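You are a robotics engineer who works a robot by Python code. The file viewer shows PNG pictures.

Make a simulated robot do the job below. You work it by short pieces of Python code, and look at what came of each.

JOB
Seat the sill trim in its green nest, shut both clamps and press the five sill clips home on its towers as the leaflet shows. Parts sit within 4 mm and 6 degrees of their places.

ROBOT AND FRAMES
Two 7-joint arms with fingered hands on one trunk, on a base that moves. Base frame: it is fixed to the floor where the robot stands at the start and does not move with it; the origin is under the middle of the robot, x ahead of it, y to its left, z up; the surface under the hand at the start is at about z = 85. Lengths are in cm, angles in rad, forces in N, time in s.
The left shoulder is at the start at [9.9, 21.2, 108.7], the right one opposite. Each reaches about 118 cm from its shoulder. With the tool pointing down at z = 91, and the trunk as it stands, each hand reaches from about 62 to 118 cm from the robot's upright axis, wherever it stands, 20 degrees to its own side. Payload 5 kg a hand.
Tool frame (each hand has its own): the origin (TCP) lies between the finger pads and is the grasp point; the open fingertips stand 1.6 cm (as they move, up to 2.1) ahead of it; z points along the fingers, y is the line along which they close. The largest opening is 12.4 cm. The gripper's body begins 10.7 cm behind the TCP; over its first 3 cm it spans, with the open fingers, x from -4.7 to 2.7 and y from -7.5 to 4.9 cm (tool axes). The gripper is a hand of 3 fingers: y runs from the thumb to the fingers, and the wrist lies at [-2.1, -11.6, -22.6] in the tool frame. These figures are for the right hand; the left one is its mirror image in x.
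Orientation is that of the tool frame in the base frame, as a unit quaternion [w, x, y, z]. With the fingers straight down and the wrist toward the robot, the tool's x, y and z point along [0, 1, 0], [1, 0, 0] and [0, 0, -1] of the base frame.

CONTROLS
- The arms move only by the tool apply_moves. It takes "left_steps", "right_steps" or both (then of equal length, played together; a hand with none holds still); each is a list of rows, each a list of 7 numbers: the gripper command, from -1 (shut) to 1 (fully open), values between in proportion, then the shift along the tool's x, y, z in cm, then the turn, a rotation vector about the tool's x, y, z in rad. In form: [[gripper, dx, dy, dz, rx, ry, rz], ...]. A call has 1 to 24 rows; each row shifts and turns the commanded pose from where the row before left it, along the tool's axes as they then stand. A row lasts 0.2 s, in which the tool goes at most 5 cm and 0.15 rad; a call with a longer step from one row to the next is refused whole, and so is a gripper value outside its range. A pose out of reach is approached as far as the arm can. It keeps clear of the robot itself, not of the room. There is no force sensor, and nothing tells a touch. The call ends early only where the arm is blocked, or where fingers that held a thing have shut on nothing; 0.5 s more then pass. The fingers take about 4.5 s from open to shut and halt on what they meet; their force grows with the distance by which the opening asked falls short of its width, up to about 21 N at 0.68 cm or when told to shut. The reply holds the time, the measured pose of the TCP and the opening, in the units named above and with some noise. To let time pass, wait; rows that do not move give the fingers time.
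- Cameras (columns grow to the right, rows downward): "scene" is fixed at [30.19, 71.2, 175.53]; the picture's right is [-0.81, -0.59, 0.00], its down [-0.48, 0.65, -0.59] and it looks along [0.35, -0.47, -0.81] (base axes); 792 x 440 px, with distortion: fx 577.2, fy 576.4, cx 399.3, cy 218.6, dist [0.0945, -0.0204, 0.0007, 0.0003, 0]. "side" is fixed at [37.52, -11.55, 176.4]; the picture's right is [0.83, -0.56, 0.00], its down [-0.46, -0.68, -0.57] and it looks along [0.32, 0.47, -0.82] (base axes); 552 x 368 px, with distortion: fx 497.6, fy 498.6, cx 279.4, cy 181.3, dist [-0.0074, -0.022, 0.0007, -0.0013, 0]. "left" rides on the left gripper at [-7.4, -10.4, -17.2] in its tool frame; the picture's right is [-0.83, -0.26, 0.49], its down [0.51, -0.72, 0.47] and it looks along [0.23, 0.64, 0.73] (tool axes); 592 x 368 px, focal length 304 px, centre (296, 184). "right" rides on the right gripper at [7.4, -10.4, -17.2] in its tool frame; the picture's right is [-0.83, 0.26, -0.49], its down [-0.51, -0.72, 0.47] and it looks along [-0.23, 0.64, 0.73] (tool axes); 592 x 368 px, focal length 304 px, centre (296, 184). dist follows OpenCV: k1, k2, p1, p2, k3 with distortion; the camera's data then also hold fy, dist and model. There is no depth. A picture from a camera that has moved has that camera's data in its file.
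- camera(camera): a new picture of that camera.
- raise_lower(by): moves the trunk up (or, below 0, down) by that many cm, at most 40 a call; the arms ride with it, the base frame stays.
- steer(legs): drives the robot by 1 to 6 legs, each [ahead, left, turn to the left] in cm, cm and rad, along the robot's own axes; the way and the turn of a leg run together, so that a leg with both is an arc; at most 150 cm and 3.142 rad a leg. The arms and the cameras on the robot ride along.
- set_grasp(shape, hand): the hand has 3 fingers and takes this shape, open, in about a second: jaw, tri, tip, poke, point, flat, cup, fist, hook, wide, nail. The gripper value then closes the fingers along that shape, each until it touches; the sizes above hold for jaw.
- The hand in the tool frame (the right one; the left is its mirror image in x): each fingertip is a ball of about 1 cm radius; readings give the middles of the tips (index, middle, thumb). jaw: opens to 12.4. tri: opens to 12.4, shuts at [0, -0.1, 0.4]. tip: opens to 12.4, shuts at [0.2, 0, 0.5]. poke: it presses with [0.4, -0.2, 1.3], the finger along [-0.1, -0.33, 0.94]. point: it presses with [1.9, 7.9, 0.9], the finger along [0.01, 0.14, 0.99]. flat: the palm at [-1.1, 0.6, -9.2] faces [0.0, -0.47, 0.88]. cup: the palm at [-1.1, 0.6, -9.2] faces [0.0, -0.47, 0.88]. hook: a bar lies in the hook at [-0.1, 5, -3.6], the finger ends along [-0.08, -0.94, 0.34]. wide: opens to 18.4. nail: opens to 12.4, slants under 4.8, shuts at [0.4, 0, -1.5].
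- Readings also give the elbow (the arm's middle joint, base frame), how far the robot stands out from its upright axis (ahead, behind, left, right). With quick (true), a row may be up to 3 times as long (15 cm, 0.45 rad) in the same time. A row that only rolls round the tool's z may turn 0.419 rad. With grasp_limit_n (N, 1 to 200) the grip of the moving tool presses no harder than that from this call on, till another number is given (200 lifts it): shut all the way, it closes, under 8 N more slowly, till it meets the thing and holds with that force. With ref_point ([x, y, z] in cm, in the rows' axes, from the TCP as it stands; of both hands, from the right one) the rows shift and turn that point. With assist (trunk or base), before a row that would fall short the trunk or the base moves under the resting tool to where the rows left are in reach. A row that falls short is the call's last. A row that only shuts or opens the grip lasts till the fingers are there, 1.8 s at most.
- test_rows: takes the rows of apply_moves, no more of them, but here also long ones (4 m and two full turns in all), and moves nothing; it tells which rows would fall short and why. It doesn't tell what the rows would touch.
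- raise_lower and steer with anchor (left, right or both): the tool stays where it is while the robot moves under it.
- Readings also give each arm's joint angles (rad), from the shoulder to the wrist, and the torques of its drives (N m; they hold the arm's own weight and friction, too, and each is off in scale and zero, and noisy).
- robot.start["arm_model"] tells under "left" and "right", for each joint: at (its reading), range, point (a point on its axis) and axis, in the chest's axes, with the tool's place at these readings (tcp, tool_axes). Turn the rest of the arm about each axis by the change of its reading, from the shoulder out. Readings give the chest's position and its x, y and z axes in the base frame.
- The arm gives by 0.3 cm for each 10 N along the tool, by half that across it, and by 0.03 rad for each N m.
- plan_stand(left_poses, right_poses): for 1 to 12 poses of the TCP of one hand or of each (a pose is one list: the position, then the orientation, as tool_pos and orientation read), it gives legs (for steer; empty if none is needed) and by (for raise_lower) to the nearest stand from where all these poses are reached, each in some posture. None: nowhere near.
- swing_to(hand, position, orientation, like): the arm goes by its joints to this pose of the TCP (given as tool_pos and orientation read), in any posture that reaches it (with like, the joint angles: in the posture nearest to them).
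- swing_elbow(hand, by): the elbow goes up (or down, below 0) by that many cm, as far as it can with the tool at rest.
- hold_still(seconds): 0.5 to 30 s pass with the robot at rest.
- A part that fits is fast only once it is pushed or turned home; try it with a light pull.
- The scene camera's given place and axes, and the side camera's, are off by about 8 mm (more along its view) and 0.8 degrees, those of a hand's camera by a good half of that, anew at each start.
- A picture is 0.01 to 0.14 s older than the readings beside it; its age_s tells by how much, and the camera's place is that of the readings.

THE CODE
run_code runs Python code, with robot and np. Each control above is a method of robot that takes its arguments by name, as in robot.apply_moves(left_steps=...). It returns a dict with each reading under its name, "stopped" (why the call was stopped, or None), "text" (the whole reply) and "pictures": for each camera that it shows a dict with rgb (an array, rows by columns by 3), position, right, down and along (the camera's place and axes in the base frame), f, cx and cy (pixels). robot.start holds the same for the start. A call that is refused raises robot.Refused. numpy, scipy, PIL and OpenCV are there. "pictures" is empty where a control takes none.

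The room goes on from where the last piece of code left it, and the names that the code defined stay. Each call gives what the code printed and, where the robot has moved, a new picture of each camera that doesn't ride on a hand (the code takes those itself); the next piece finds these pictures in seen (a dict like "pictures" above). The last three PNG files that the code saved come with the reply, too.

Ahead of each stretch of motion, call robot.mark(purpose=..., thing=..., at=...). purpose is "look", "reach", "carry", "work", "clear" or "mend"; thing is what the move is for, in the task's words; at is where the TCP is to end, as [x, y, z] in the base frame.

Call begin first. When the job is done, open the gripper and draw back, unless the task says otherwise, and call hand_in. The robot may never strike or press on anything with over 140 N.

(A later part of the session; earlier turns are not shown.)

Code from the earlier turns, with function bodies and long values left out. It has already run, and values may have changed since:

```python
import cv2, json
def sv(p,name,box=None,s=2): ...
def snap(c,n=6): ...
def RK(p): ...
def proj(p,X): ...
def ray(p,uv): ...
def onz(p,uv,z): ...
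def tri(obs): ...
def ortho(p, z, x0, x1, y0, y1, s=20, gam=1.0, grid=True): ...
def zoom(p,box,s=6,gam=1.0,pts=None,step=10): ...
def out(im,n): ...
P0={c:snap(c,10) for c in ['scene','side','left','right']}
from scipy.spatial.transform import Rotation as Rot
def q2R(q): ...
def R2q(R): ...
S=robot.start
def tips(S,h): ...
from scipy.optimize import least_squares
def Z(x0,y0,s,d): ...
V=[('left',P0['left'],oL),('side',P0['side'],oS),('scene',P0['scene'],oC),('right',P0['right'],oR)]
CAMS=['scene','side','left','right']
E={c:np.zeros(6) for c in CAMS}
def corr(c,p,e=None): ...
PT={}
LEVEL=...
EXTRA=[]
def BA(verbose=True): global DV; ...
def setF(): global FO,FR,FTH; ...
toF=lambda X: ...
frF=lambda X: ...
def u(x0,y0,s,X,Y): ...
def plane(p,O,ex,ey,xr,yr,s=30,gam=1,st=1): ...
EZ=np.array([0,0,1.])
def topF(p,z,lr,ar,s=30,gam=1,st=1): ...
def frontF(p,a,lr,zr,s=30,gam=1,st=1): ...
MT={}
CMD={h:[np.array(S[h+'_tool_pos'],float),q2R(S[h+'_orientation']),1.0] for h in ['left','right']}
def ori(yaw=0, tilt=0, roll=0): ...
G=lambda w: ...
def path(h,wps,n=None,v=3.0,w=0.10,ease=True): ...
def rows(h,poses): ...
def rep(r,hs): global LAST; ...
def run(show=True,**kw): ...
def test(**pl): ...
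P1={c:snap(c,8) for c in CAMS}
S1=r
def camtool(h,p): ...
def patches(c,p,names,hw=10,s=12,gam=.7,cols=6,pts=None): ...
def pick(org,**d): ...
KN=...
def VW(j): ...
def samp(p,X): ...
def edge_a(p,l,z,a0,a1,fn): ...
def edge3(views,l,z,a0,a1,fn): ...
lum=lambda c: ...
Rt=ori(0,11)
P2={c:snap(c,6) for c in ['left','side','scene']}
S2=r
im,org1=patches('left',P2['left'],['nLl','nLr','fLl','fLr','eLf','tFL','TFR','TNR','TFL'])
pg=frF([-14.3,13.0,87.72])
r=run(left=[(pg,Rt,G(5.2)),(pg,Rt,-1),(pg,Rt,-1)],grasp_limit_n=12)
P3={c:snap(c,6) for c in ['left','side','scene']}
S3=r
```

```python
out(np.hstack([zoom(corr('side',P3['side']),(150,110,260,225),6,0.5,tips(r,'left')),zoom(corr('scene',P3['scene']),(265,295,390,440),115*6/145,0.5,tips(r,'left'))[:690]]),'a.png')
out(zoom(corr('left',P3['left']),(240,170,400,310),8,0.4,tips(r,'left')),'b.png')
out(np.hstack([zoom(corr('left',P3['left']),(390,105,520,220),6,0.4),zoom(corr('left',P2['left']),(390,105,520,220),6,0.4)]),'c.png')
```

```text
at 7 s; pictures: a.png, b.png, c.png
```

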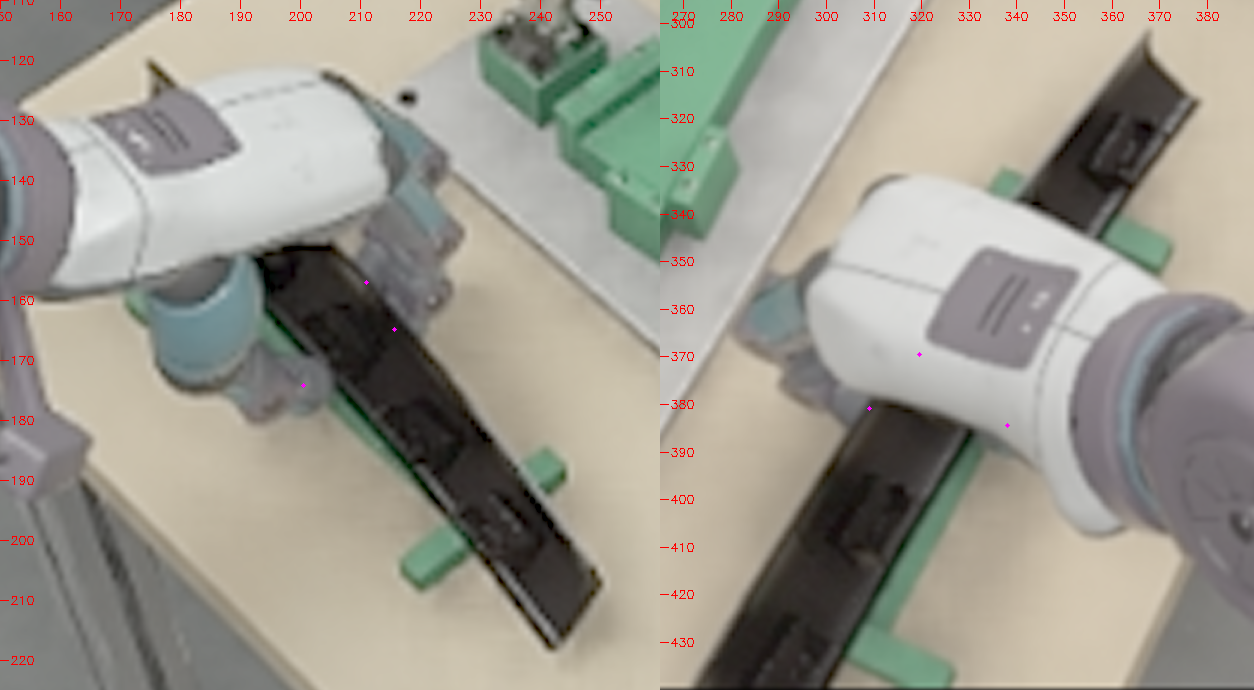

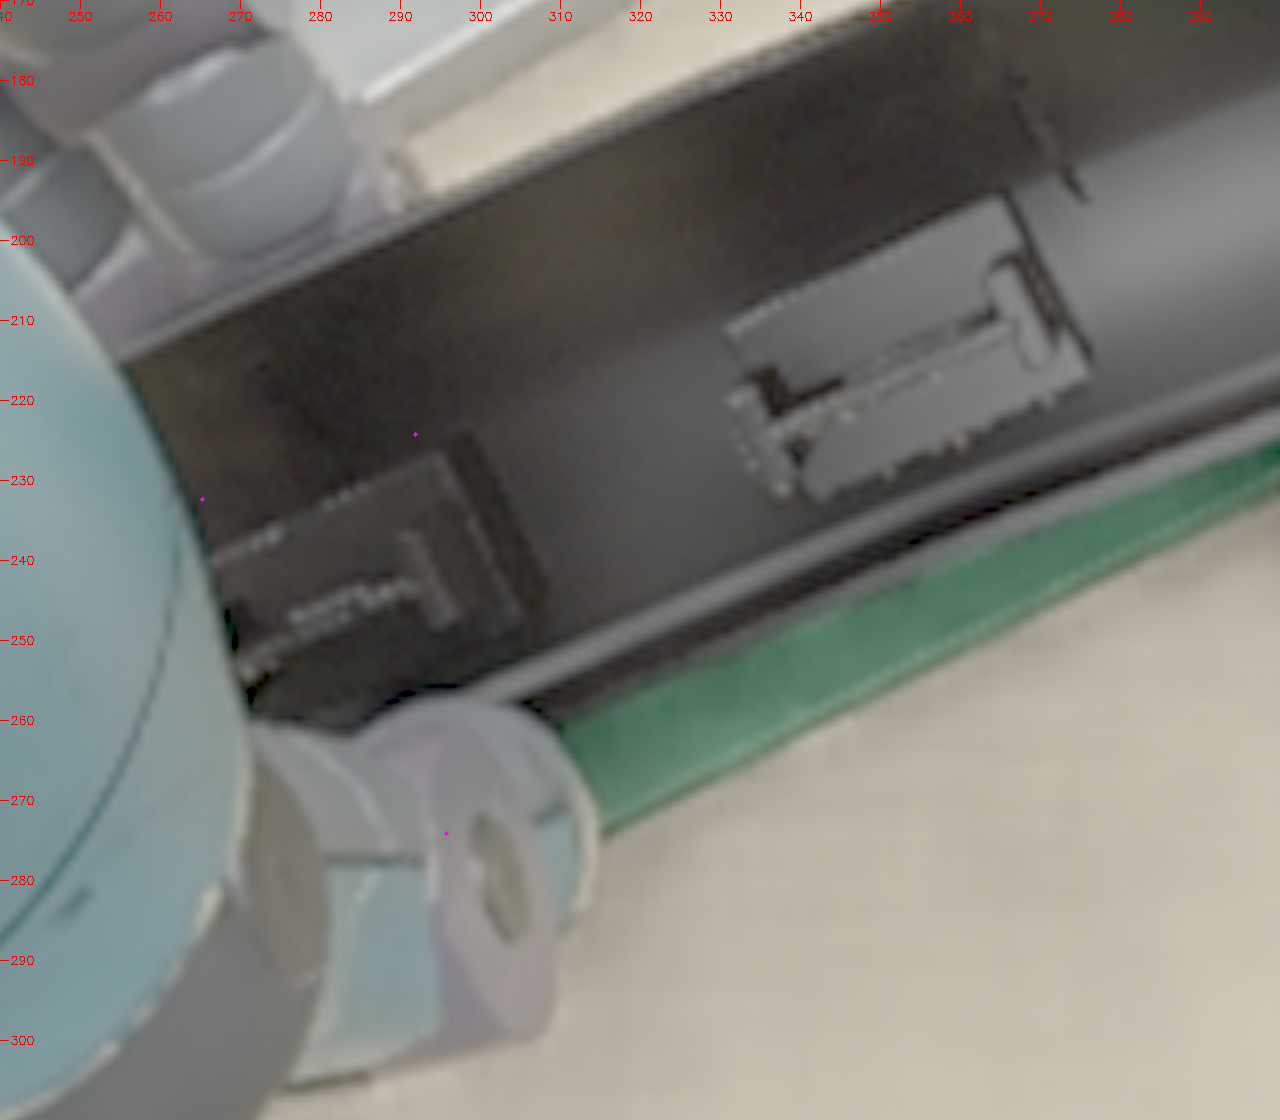

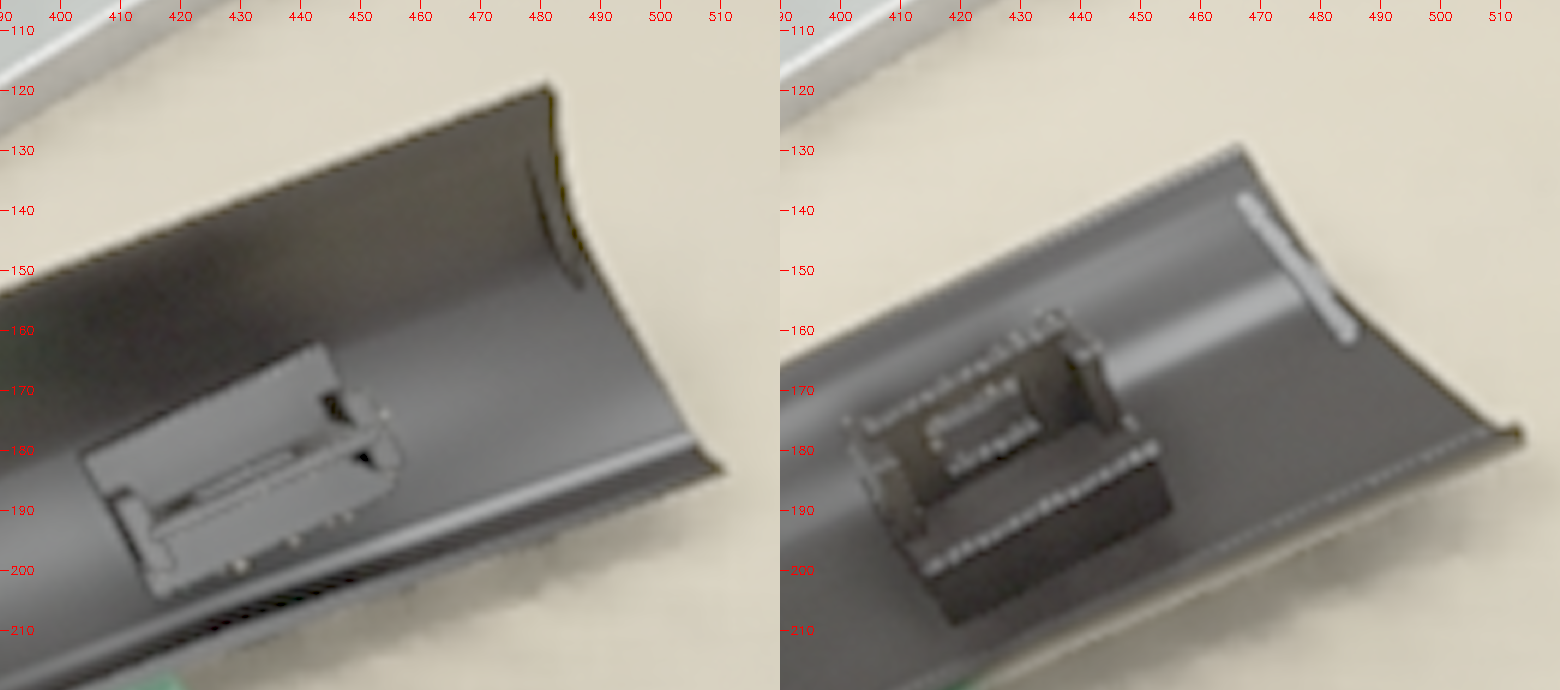

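```python
V.append(('left',P2['left'],pick(org1,nLl=(143,119),nLr=(388,128),fLl=(624,124),fLr=(868,123),eLf=(1117,115,.6),tFL=(1354,128,.7),TFR=(153,364,.7),TNR=(385,340,1.2),TFL=(635,376,.7))))
C3={c:corr(c,P3[c]) for c in P3}
for nm,ob in dict(FR=[('left',(481.5,118.5)),('side',(250.5,207)),('scene',(367.5,301.1))],NR=[('left',(511,183.5)),('side',(242.5,218.5)),('scene',(378.5,316.4))]).items():
    X,rr=tri([(C3[c],np.array(uv)) for c,uv in ob]); print(nm,np.round(toF(X),2),rr)
def fitrigid(model,obs,x0=np.zeros(6),c0=None):
    c0=np.mean(list(model.values()),0) if c0 is None else c0
    T=lambda x,X:(np.array(X)-c0)@Rot.from_rotvec(x[:3]).as_matrix().T+c0+x[3:]
    f=lambda x:np.concatenate([proj(p,frF(T(x,model[n])))[0]-uv for p,n,uv in obs])
    s=least_squares(f,x0); print('rot',np.round(np.degrees(s.x[:3]),1),'t',np.round(s.x[3:],2),'res',np.round(s.fun,1)); return s.x,(lambda X:T(s.x,X))
TM={k:toF(PT[k]) for k in ['TFL','TFR','TNL','TNR']}
x,T=fitrigid(TM,[(C3['left'],'TFR',(481.5,118.5)),(C3['side'],'TFR',(250.5,207)),(C3['scene'],'TFR',(367.5,301.1)),(C3['left'],'TNR',(511,183.5)),(C3['side'],'TNR',(242.5,218.5)),(C3['scene'],'TNR',(378.5,316.4)),(C3['side'],'TFL',(174.7,120)),(C3['left'],'TNL',(160.8,339))])
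for k in TM: print(k,np.round(T(TM[k]),2))
print('mid near',T([-16.6,13,86.6]),'mid far',T([-12.17,13,87.78]),'floor',T([-14,13,86.3]))
# supports
for nm,ob in dict(sR_top_near_right=[(VW(4),u(310,210,8,1215,1310-630)),(corr('left',P2['left']),(1097/2.5,603/2.5)),(VW(0),u(355,185,6,1100,452))],sR_bot_near_right=[(VW(4),u(310,210,8,1238,1348-630)),(corr('left',P2['left']),(1100/2.5,626/2.5)),(VW(1),u(150,70,6,420,832))]).items():
    X,rr=tri([(p,np.array(uv)) for p,uv in ob]); print(nm,np.round(toF(X),2),rr)
out(zoom(C3['left'],(110,230,460,368),4,0.6),'a.png')
```

```text
FR [-14.76  -1.45  89.18] [array([2.1, 3.1]), array([ 0.3, -1.1]), array([ 0.4, -0.5])]
NR [-16.91  -1.01  85.93] [array([-2.3, -0.1]), array([-0.2,  0.4]), array([ 0.1, -0.3])]
rot [ -0.2 -43.4  -4.6] t [ 0.42 -0.21  0.79] res [-0.   1.1 -0.5 -2.1  0.4 -0.6  0.1 -0.6  0.5  1.1  0.3 -0.9  0.4  0.
 -0.2 -0. ]
TFL [-12.45  26.41  90.55]
TFR [-14.84  -1.33  89.49]
TNL [-15.27  26.72  86.24]
TNR [-16.87  -1.16  85.8 ]
mid near [-15.37349002  12.86216618  86.65923358] mid far [-12.97776136  12.58026674  90.55773546] floor [-13.28628     12.66540486  88.22602627]
sR_top_near_right [-18.29   4.22  85.74] [array([ 1.9, -0.2]), array([-3. ,  1.4]), array([ 0.2, -0.5])]
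sR_bot_near_right [-18.56   4.31  85.43] [array([0.8, 0.4]), array([-1.9, -1.1]), array([-0.1,  0.3])]
at 7 s; pictures: a.png
```

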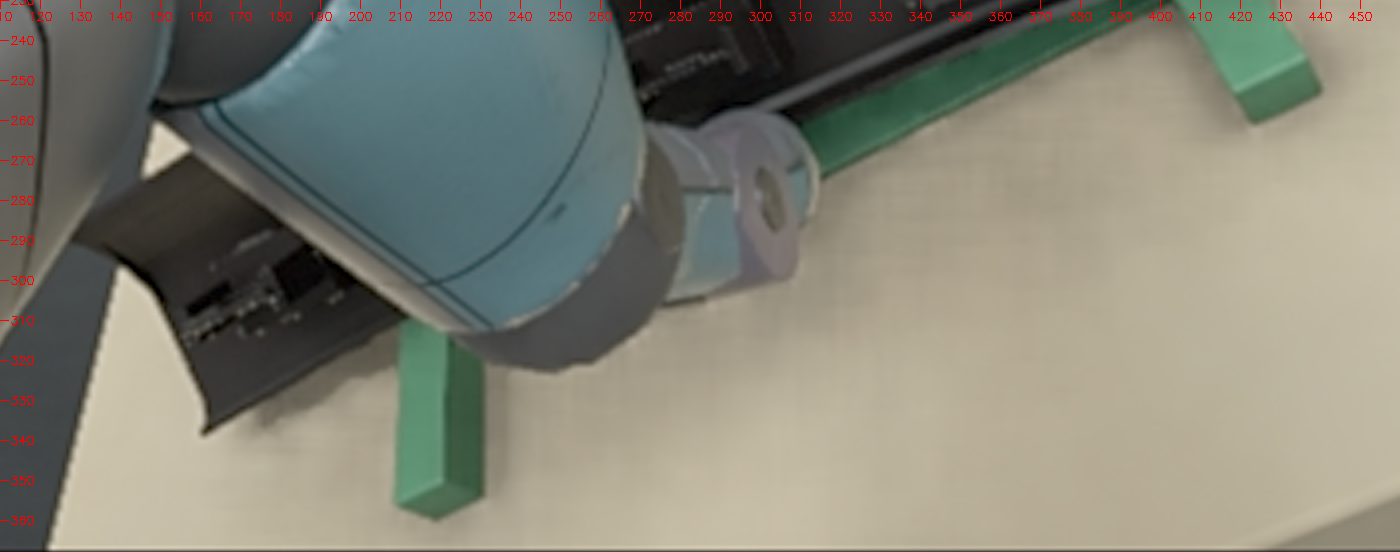

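```python
robot.mark(purpose='mend',thing='sill trim',at=frF([-14.2,13.0,87.8]).round(1).tolist())
ps=[]
for s in (.25,.6,.9,1): ps.append((frF([-14.3-1.0*s,13.0+.15*s,87.72]),ori(4*s,11),-1))
for s in np.linspace(0,1,13)[1:]: ps.append((frF([-15.3+1.1*s,13.15-.15*s,87.72+.1*s]),ori(4*(1-s),11),G(2.3+4.1*s)))
r=run(left=ps)
P4={c:snap(c,6) for c in ['left','side','scene']}; S4=r
print(toF(camtool('left',P4['left'])[0]), toF(tips(r,'left')))
out(zoom(corr('left',P4['left']),(0,0,592,368),2.5,0.6,np.vstack([tips(r,'left'),list(PT.values())]),20),'a.png')
out(np.hstack([zoom(corr('side',P4['side']),(150,110,260,220),6,0.6,tips(r,'left')),zoom(corr('scene',P4['scene']),(270,300,380,410),6,0.6,tips(r,'left'))]),'b.png')
```

```text
t 10.5 stopped None
left F [-14.47  13.02  87.7 ] err(F) [-0.27  0.02 -0.12] rot [ 0.003 -0.002  0.   ] gap 6.13 tips [[-0.92, 4.16, 0.48], [1.61, 4.02, 0.54], [0.02, -4.35, 0.44]]
  q [0.485, 0.951, 0.532, 2.304, 0.838, -1.48, 0.475] tq [17.05, 34.29, 17.23, 8.13, -0.94, 1.43, 0.14]
[-14.32213608  13.04881615  87.72830225] [[-10.29417882  12.09391941  88.01165844]
 [-10.4184363   14.6238774   87.92236866]
 [-18.65939228  13.03795149  86.4504707 ]]
at 10 s; pictures: scene, side, a.png, b.png
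```

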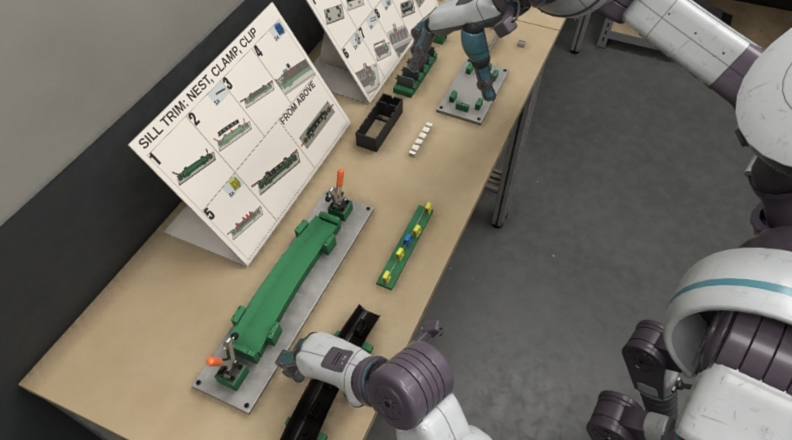

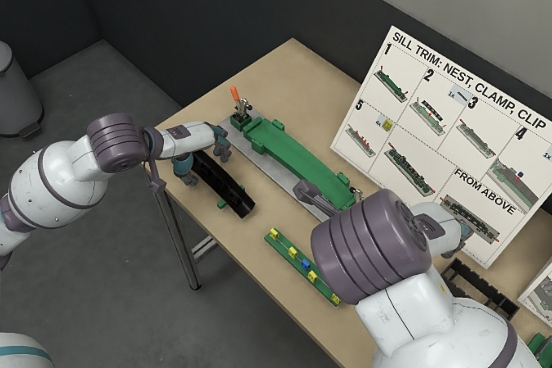

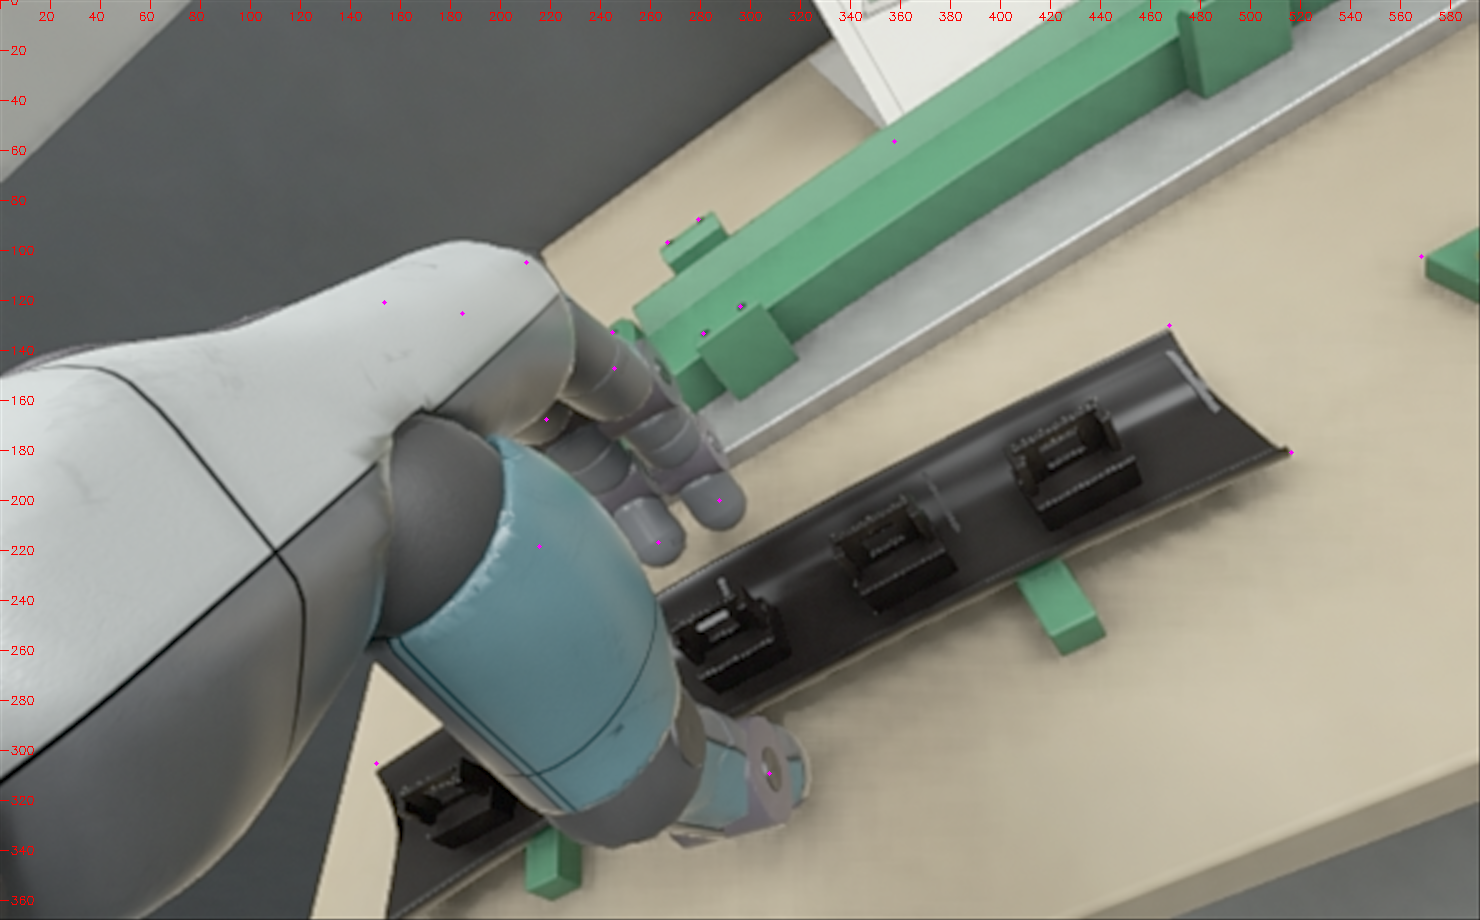

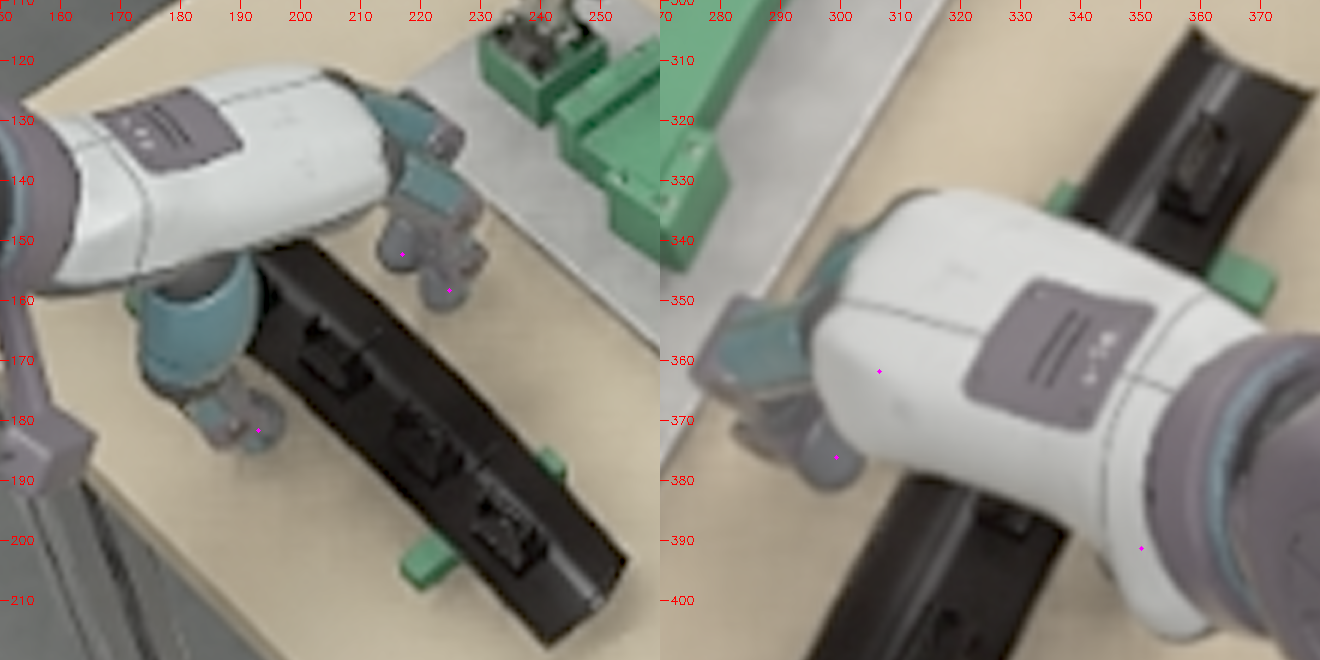

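```python
Rm=Rot.from_matrix([ (RK(p_['left'])[0]@q2R(s_['left_orientation'])) for s_,p_ in [(S,P0),(S1,P1),(S2,P2),(S3,P3),(S4,P4)]]).mean().as_matrix(); print(np.round(Rm,4))
print(np.mean([q2R(s_['left_orientation']).T@(p_['left']['position']-np.array(s_['left_tool_pos'])) for s_,p_ in [(S,P0),(S1,P1),(S2,P2),(S3,P3),(S4,P4)]],0))
Mx=np.diag([-1.,1,1])
Rm=Rot.from_matrix([Rm,Rm,Rm,Mx@MT['right'][1]@Mx]).mean().as_matrix()
MT={'left':(np.array([-7.38,-10.37,-17.16]),Rm),'right':(np.array([7.38,-10.37,-17.16]),Mx@Rm@Mx)}
def fuse(h,p,s):
    p1,R1=camtool(h,p); p2,R2=np.array(s[h+'_tool_pos']),q2R(s[h+'_orientation'])
    pm=(p1+p2)/2; R=Rot.from_matrix([R1,R2]).mean().as_matrix()
    q=dict(p); q['position']=pm+R@MT[h][0]; q['right'],q['down'],q['along']=MT[h][1]@R.T; q['tp']=pm; q['tR']=R; q['tips']=pm+np.array(s[h+'_fingertips'])@R.T
    q['raw']=(p1,R1,p2,R2)
    return q
for s_,p_ in [(S,P0),(S1,P1),(S2,P2),(S3,P3),(S4,P4)]:
    for h in ['left','right']:
        if h in p_ and 'tp' not in p_[h]: p_[h].update(fuse(h,p_[h],s_))
def circ(p,X,rad,hw,s,gam=.6):
    uv=proj(p,X)[0]; b=np.round(uv).astype(int); box=(b[0]-hw,b[1]-hw,b[0]+hw,b[1]+hw)
    im=zoom(p,box,s,gam,[X],5 if hw<12 else 10); rp=rad*p['f']/((X-p['position'])@p['along'])
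    for a in np.arange(0,360,15): cv2.circle(im,(int((uv[0]-box[0]+rp*np.cos(np.radians(a)))*s),int((uv[1]-box[1]+rp*np.sin(np.radians(a)))*s)),1,(255,255,0),-1)
    return im
rowsim=[]
for p_ in (P1,P2,P4):
    t=p_['left']['tips']
    rowsim.append(np.hstack([circ(corr('left',p_['left']),t[0],.95,20,6),circ(corr('left',p_['left']),t[1],.95,20,6)]+[circ(corr('side',p_['side']),t[i],.95,10,12) for i in range(3)]+[circ(corr('scene',p_['scene']),t[1],.95,10,12)]))
out(np.vstack(rowsim),'a.png')
im,org1=patches('left',P4['left'],['nLl','nLr','fLl','fLr','eLf','tFL','TFR','TNR','TFL']); out(im,'b.png')
```

```text
[[-0.8302 -0.2618  0.4922]
 [ 0.507  -0.7216  0.4714]
 [ 0.2318  0.6409  0.7318]]
[ -7.37611434 -10.32686508 -17.14031806]
at 10 s; pictures: a.png, b.png
```

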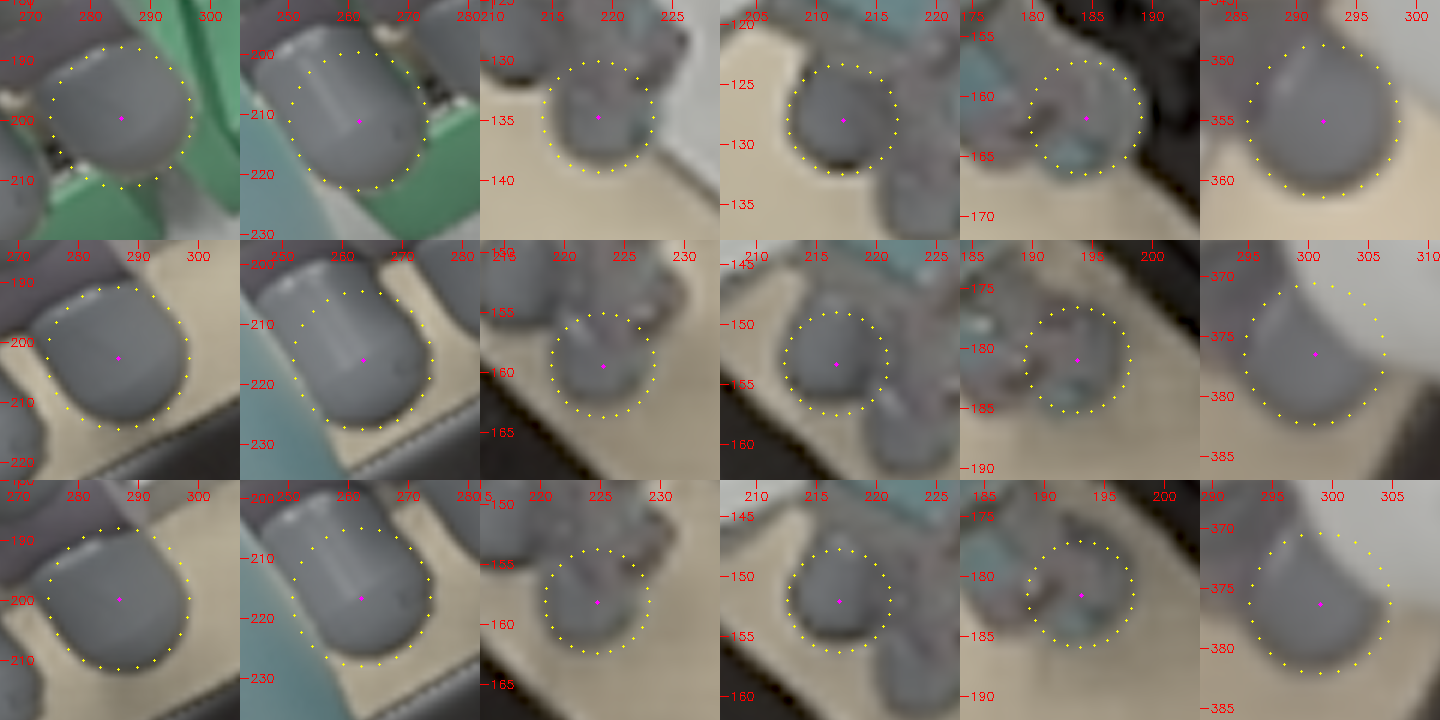

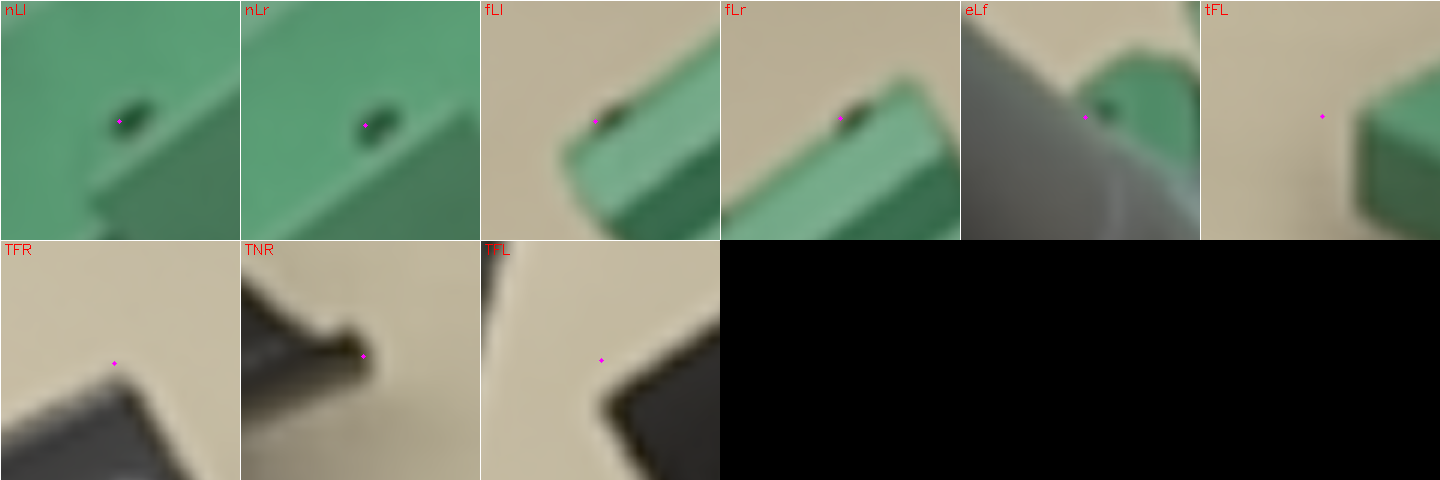

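```python
import inspect
V[5][2]['TNR']+=np.array([3/12,20/12,0])
V.append(('left',P4['left'],pick(org1,nLl=(131,120),nLr=(378,126),fLl=(612,119),fLr=(855,119),eLf=(1105,112,.6),tFL=(1354,112,.7))))
T4=pick(org1,TFR=(126,371),TNR=(373,350),TFL=(597,406))
KN=KN[:8]
for p_,o in [(P1,[(285.5,198),(261.6,211.5),(219.3,134.6),(212,128),(184.5,162),(292.3,355.1)]),(P2,[(287,202),(263,216),(222.9,158.4),(216.4,152.2),(193.4,180.9),(300.2,376.6)]),(P4,[(287.3,201.3),(262.5,215.4),(223.9,158.1),(216.9,151),(193.3,181),(298.4,376.2)])]:
    t=p_['left']['tips']
    KN+=[('left',p_['left'],t[0],o[0],1.3),('left',p_['left'],t[1],o[1],1.3),('side',p_['side'],t[0],o[2],.7),('side',p_['side'],t[1],o[3],.7),('side',p_['side'],t[2],o[4],.8),('scene',p_['scene'],t[1],o[5],.8)]
SGV=(0.0015,0.05)
def BA(verbose=True,show=None):
    names=sorted({k for _,_,o in V for k in o})
    for n in names:
        if n not in PT:
            ob=[(corr(c,p),o[n][:2]) for c,p,o in V if n in o]
            PT[n]=tri(ob)[0] if len(ob)>1 else onz(ob[0][0],ob[0][1],87)
    ix={n:i for i,n in enumerate(names)}
    nv=len(V)
    x0=np.r_[np.concatenate([E[c] for c in CAMS]),np.zeros(6*nv),np.concatenate([PT[n] for n in names])]
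    X00=x0[24+6*nv:].copy()
    def f(x,rep=False):
        e={c:x[6*i:6*i+6] for i,c in enumerate(CAMS)}; dv=x[24:24+6*nv].reshape(nv,6); X=x[24+6*nv:].reshape(-1,3); r=[]
        for j,(c,p,o) in enumerate(V):
            q=corr(c,p,e[c]+dv[j]); ks=list(o); O=np.array([o[k] for k in ks])
            d=proj(q,X[[ix[k] for k in ks]])-O[:,:2]
            if rep: print(j,c,'rms %.2f'%np.sqrt((d**2).mean()),'dv',np.round(dv[j,:3],4),np.round(dv[j,3:],2),[(k,np.round(dd,1).tolist()) for k,dd in zip(ks,d) if abs(dd).max()>1.0])
            r.append((d/O[:,2:]).ravel())
            sg=SGV if c in('left','right') else (1e-5,1e-3)
            r.append(dv[j,:3]/sg[0]); r.append(dv[j,3:]/sg[1])
        for c,p,Xk,uv,sg in KN:
            d=proj(corr(c,p,e[c]),Xk)[0]-uv; r.append(d/sg)
            if rep: print('kn',c,np.round(d,1),end='; ')
        for c in CAMS:
            k=1 if c in('scene','side') else .55
            r.append(e[c][:3]/(0.012*k)); r.append(e[c][3:]/(np.array([.6,.6,1.5])*k))
        for g in LEVEL:
            z=np.array([X[ix[k],2] for k in g if k in ix]); r.append((z-z.mean())/0.04)
        for fn in EXTRA: r.append(np.atleast_1d(fn(lambda n:X[ix[n]])))
        r.append((X.ravel()-X00)/50)
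        return np.concatenate(r)
    s=least_squares(f,x0,loss='soft_l1',f_scale=2,x_scale='jac',max_nfev=15)
    for i,c in enumerate(CAMS): E[c]=s.x[6*i:6*i+6]
    X=s.x[24+6*nv:].reshape(-1,3)
    for n in names: PT[n]=X[ix[n]]
    sd=np.sqrt(np.diag(np.linalg.inv(s.jac.T@s.jac)))
    global DV; DV=s.x[24:24+6*nv].reshape(nv,6)
    setF()
    if verbose:
        f(s.x,True); print(); print('F',FO,np.degrees(FTH))
        for i,c in enumerate(CAMS): print(c,np.round(np.degrees(E[c][:3]),2),np.round(E[c][3:],2),'sd',np.round(np.degrees(sd[6*i:6*i+3]),2),np.round(sd[6*i+3:6*i+6],2))
        for n in (show or names): print(n,np.round(toF(PT[n]),2),np.round(sd[24+6*nv:].reshape(-1,3)[ix[n]],2))
BA()
TM={k:toF(PT[k]) for k in ['TFL','TFR','TNL','TNR']}
print(toF(P4['left']['tp']),toF(P4['left']['tips']))
for l in [2,8,10,12]: print(l,'far',edge3([VW(0),VW(4),VW(5)],l,87.8,-11.7,-13.5,lum))
def sideF(p,l,ar,zr,s=30,gam=1,st=1): return plane(p,FO+l*FR[:,1],FR[:,0],EZ,ar,zr,s,gam,st)
out(np.vstack([np.hstack([sideF(VW(j),TM['TFR'][1],(-18.5,-12.5),(89,85),110,.5,.5) for j in js]) for js in [(0,5),(4,1)]]),'a.png')
out(np.vstack([topF(VW(j),86.6,(16,-2),(-14,-19),70,.45) for j in (0,4,5)]),'b.png')
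```

```text
0 left rms 0.22 dv [-0.0015  0.     -0.0006] [-0.    0.03  0.  ] []
1 side rms 0.29 dv [ 0. -0. -0.] [-0. -0.  0.] [('fRr', [-0.3, -1.2])]
2 scene rms 0.19 dv [-0. -0.  0.] [-0.  0. -0.] []
3 right rms 0.19 dv [-0.0002  0.0002 -0.0004] [0. 0. 0.] []
4 left rms 0.14 dv [0.0008 0.0015 0.0004] [ 0.04 -0.02 -0.  ] []
5 left rms 0.24 dv [ 0.0008 -0.0005  0.    ] [-0.02 -0.03 -0.01] []
6 left rms 0.12 dv [-0.0002 -0.0004 -0.    ] [-0.01  0.01  0.01] []
kn side [ 0.1 -0.3]; kn side [-0.5 -1.1]; kn scene [-0.5 -0.8]; kn scene [-0.5 -0.2]; kn left [0.8 0.6]; kn left [0.4 0.1]; kn right [-0.7 -1.5]; kn right [ 1.3 -0.1]; kn left [-0.3  1.3]; kn left [ 0.1 -0.6]; kn side [-0.7 -0.2]; kn side [ 0.  -0.4]; kn side [-0.1 -0.5]; kn scene [-0.2 -0.2]; kn left [-0.3  0.3]; kn left [ 0.4 -0.3]; kn side [0.2 0.6]; kn side [0.1 0.7]; kn side [ 0.3 -0.4]; kn scene [ 0.1 -0.2]; kn left [-0.4 -1.9]; kn left [-0.3  0.8]; kn side [ 0.7 -0.4]; kn side [-0.1  0.6]; kn side [-0.3  0.1]; kn scene [0.4 0. ]; 
F [75.87199492 40.07993421  0.        ] 10.485894897996275
scene [0.51 0.63 1.1 ] [ 0.08 -0.51 -2.86] sd [0.22 0.22 0.17] [0.38 0.4  0.22]
side [-0.71 -0.15 -0.32] [-0.45 -0.46  0.67] sd [0.23 0.23 0.17] [0.43 0.42 0.3 ]
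left [-0.05  0.27 -0.17] [ 0.14 -0.16 -0.71] sd [0.18 0.15 0.13] [0.08 0.09 0.11]
right [-0.05  0.32 -0.61] [ 0.27 -0.2   0.2 ] sd [0.25 0.26 0.19] [0.18 0.17 0.2 ]
TFL [-12.81  26.93  87.68] [0.1  0.12 0.14]
TFR [-13.28  -0.99  87.7 ] [0.1  0.07 0.13]
TNL [-17.84  26.89  86.53] [0.1  0.15 0.36]
TNR [-17.32  -1.05  86.49] [0.09 0.07 0.15]
bFL [ 4.59 21.6  85.98] [0.12 0.08 0.14]
bFR [  4.59 -21.6   85.98] [0.16 0.12 0.14]
bNL [-4.59 21.61 85.98] [0.09 0.07 0.14]
bNR [ -4.59 -21.6   85.98] [0.13 0.1  0.14]
dFL [31.28 32.81 84.56] [0.33 0.2  0.39]
eLf [ 1.75 14.83 89.22] [0.1  0.07 0.1 ]
eLn [-1.25 14.89 89.23] [0.09 0.07 0.11]
eRf [  1.39 -14.89  89.24] [0.11 0.09 0.1 ]
eRn [ -0.99 -14.9   89.23] [0.11 0.08 0.1 ]
fLl [ 4.   10.88 90.2 ] [0.09 0.07 0.1 ]
fLr [ 4.1   9.19 90.2 ] [0.09 0.07 0.1 ]
fRl [ 3.72 -9.28 90.2 ] [0.1  0.08 0.1 ]
fRr [  3.64 -10.95  90.16] [0.11 0.08 0.1 ]
hL [-0.11 20.3  96.36] [0.11 0.09 0.13]
hR [-5.000e-02 -2.039e+01  9.636e+01] [0.14 0.1  0.13]
lBL [10.19 -0.52 85.26] [0.15 0.1  0.16]
lBR [ 10.19 -42.55  85.32] [0.3  0.19 0.35]
lTL [ 25.25  -0.43 111.37] [0.22 0.15 0.22]
lTR [ 25.33 -42.64 111.43] [0.45 0.23 0.29]
nLl [-2.88 10.73 89.22] [0.08 0.06 0.09]
nLr [-2.75  9.03 89.23] [0.07 0.06 0.09]
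nRl [-2.44 -9.11 89.22] [0.1  0.08 0.09]
nRr [ -2.55 -10.8   89.21] [0.1  0.08 0.09]
pL [-6.000e-02  1.499e+01  9.441e+01] [0.11 0.09 0.13]
pR [-4.000e-02 -1.491e+01  9.441e+01] [0.12 0.09 0.12]
tFL [-13.48  -7.01  85.67] [0.12 0.09 0.14]
tFR [-13.49 -26.97  85.67] [0.15 0.13 0.14]
tNL [-16.61  -7.07  85.67] [0.13 0.12 0.14]
tNR [-16.56 -26.96  85.67] [0.15 0.14 0.14]
[-14.4653211   13.15259628  87.69649442] [[-10.2897337   12.23153681  88.01037227]
 [-10.41502879  14.76146876  87.92179758]
 [-18.65441471  13.17244987  86.44445586]]
2 far [-12.85  87.58]
8 far [-12.38  87.62]
10 far [-12.27  87.61]
12 far [-12.21  87.62]
at 10 s; pictures: a.png, b.png
```

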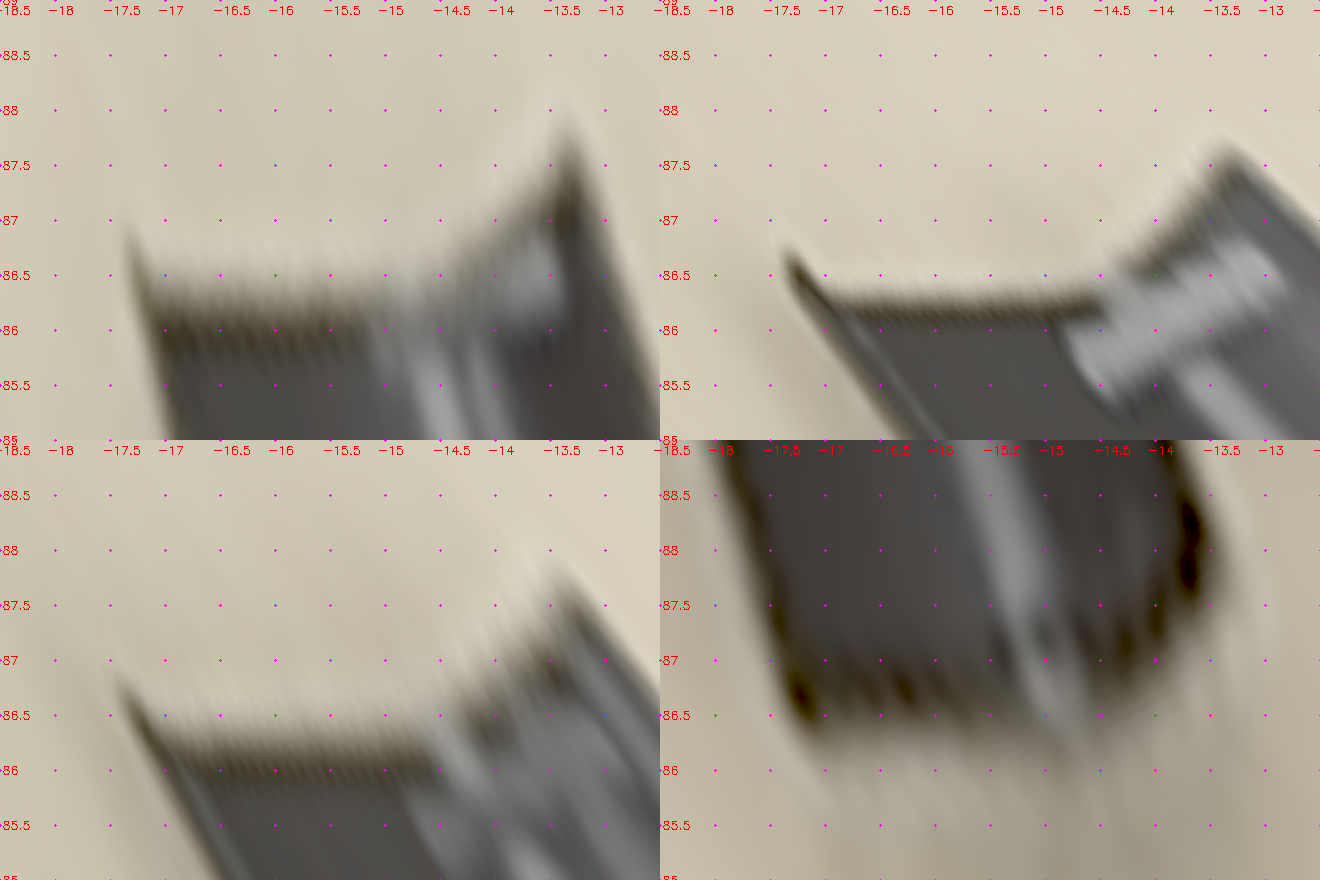

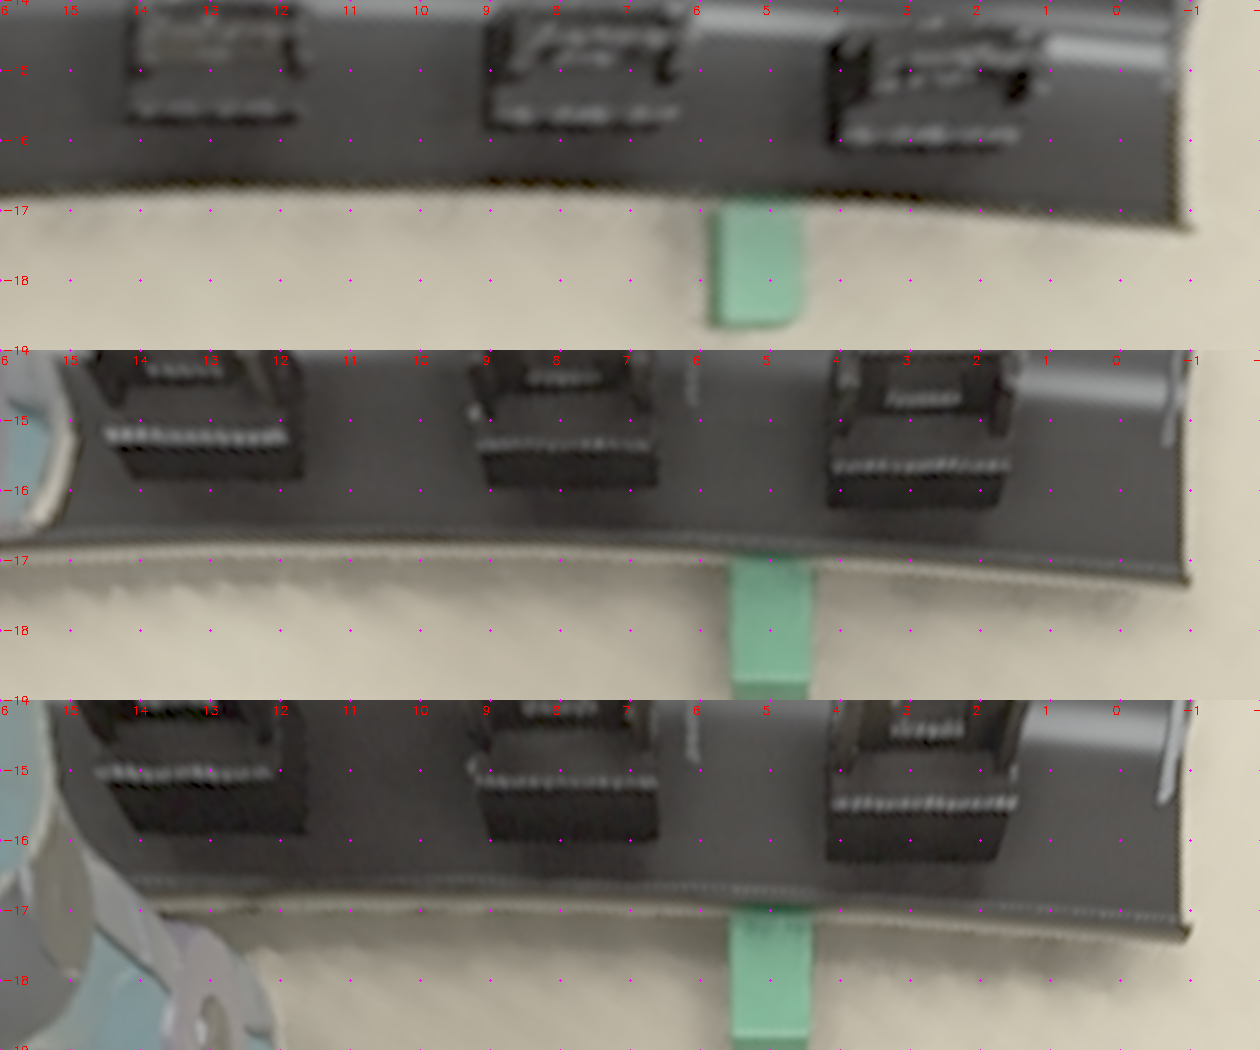

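```python
for k in T4: print(k,np.round(toF(onz(VW(6),T4[k][:2],TM[k][2]))-toF(onz(VW(5),V[5][2][k][:2],TM[k][2])),2))
def look(h,r,cams=('side','scene'),n=6):
    P={c:snap(c,n) for c in (h,)+tuple(cams)}; P[h]=fuse(h,P[h],r)
    print('tcp',np.round(toF(P[h]['tp']),2),'cmd',np.round(toF(CMD[h][0]),2),'tips',np.round(toF(P[h]['tips']),2).tolist()); return P
def showL(P):
    t=P['left']['tips']
    out(zoom(corr('left',P['left']),(0,0,592,368),2.5,0.6,np.vstack([t,list(PT.values())]),20),'a.png')
    ims=[]
    for c in ['side','scene']:
        q=corr(c,P[c]); uv=proj(q,P['left']['tp'])[0].round().astype(int); ims.append(zoom(q,(uv[0]-60,uv[1]-65,uv[0]+60,uv[1]+65),6,0.6,t))
    out(np.hstack(ims),'b.png')
Rt=ori(0,15.5)
pg=CMD['left'][0]+frF([-14.6,13.2,87.53])-P4['left']['tp']
robot.mark(purpose='reach',thing='sill trim',at=pg.round(1).tolist())
r=run(left=path('left',[(pg,Rt,G(4.9))],n=5),grasp_limit_n=4)
P5=look('left',r); showL(P5)
```

```text
TFR [0.04 0.08 0.  ]
TNR [0.02 0.04 0.  ]
TFL [-0.21  0.14  0.  ]
t 11.7 stopped None
left F [-14.61  13.23  87.71] err(F) [-0.25  0.08  0.06] rot [ 0.005 -0.006 -0.001] gap 4.85 tips [[-0.84, 3.46, 0.5], [1.65, 3.47, 0.47], [-0.09, -3.53, 0.31]]
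  q [0.447, 0.892, 0.571, 2.335, 0.787, -1.419, 0.445] tq [16.65, 33.19, 15.05, 7.63, -0.86, 1.62, -0.05]
tcp [-14.61  13.25  87.66] cmd [-14.36  13.15  87.65] tips [[-11.14, 12.41, 88.09], [-11.14, 14.9, 88.11], [-17.94, 13.15, 86.43]]
at 12 s; pictures: scene, side, a.png, b.png
```

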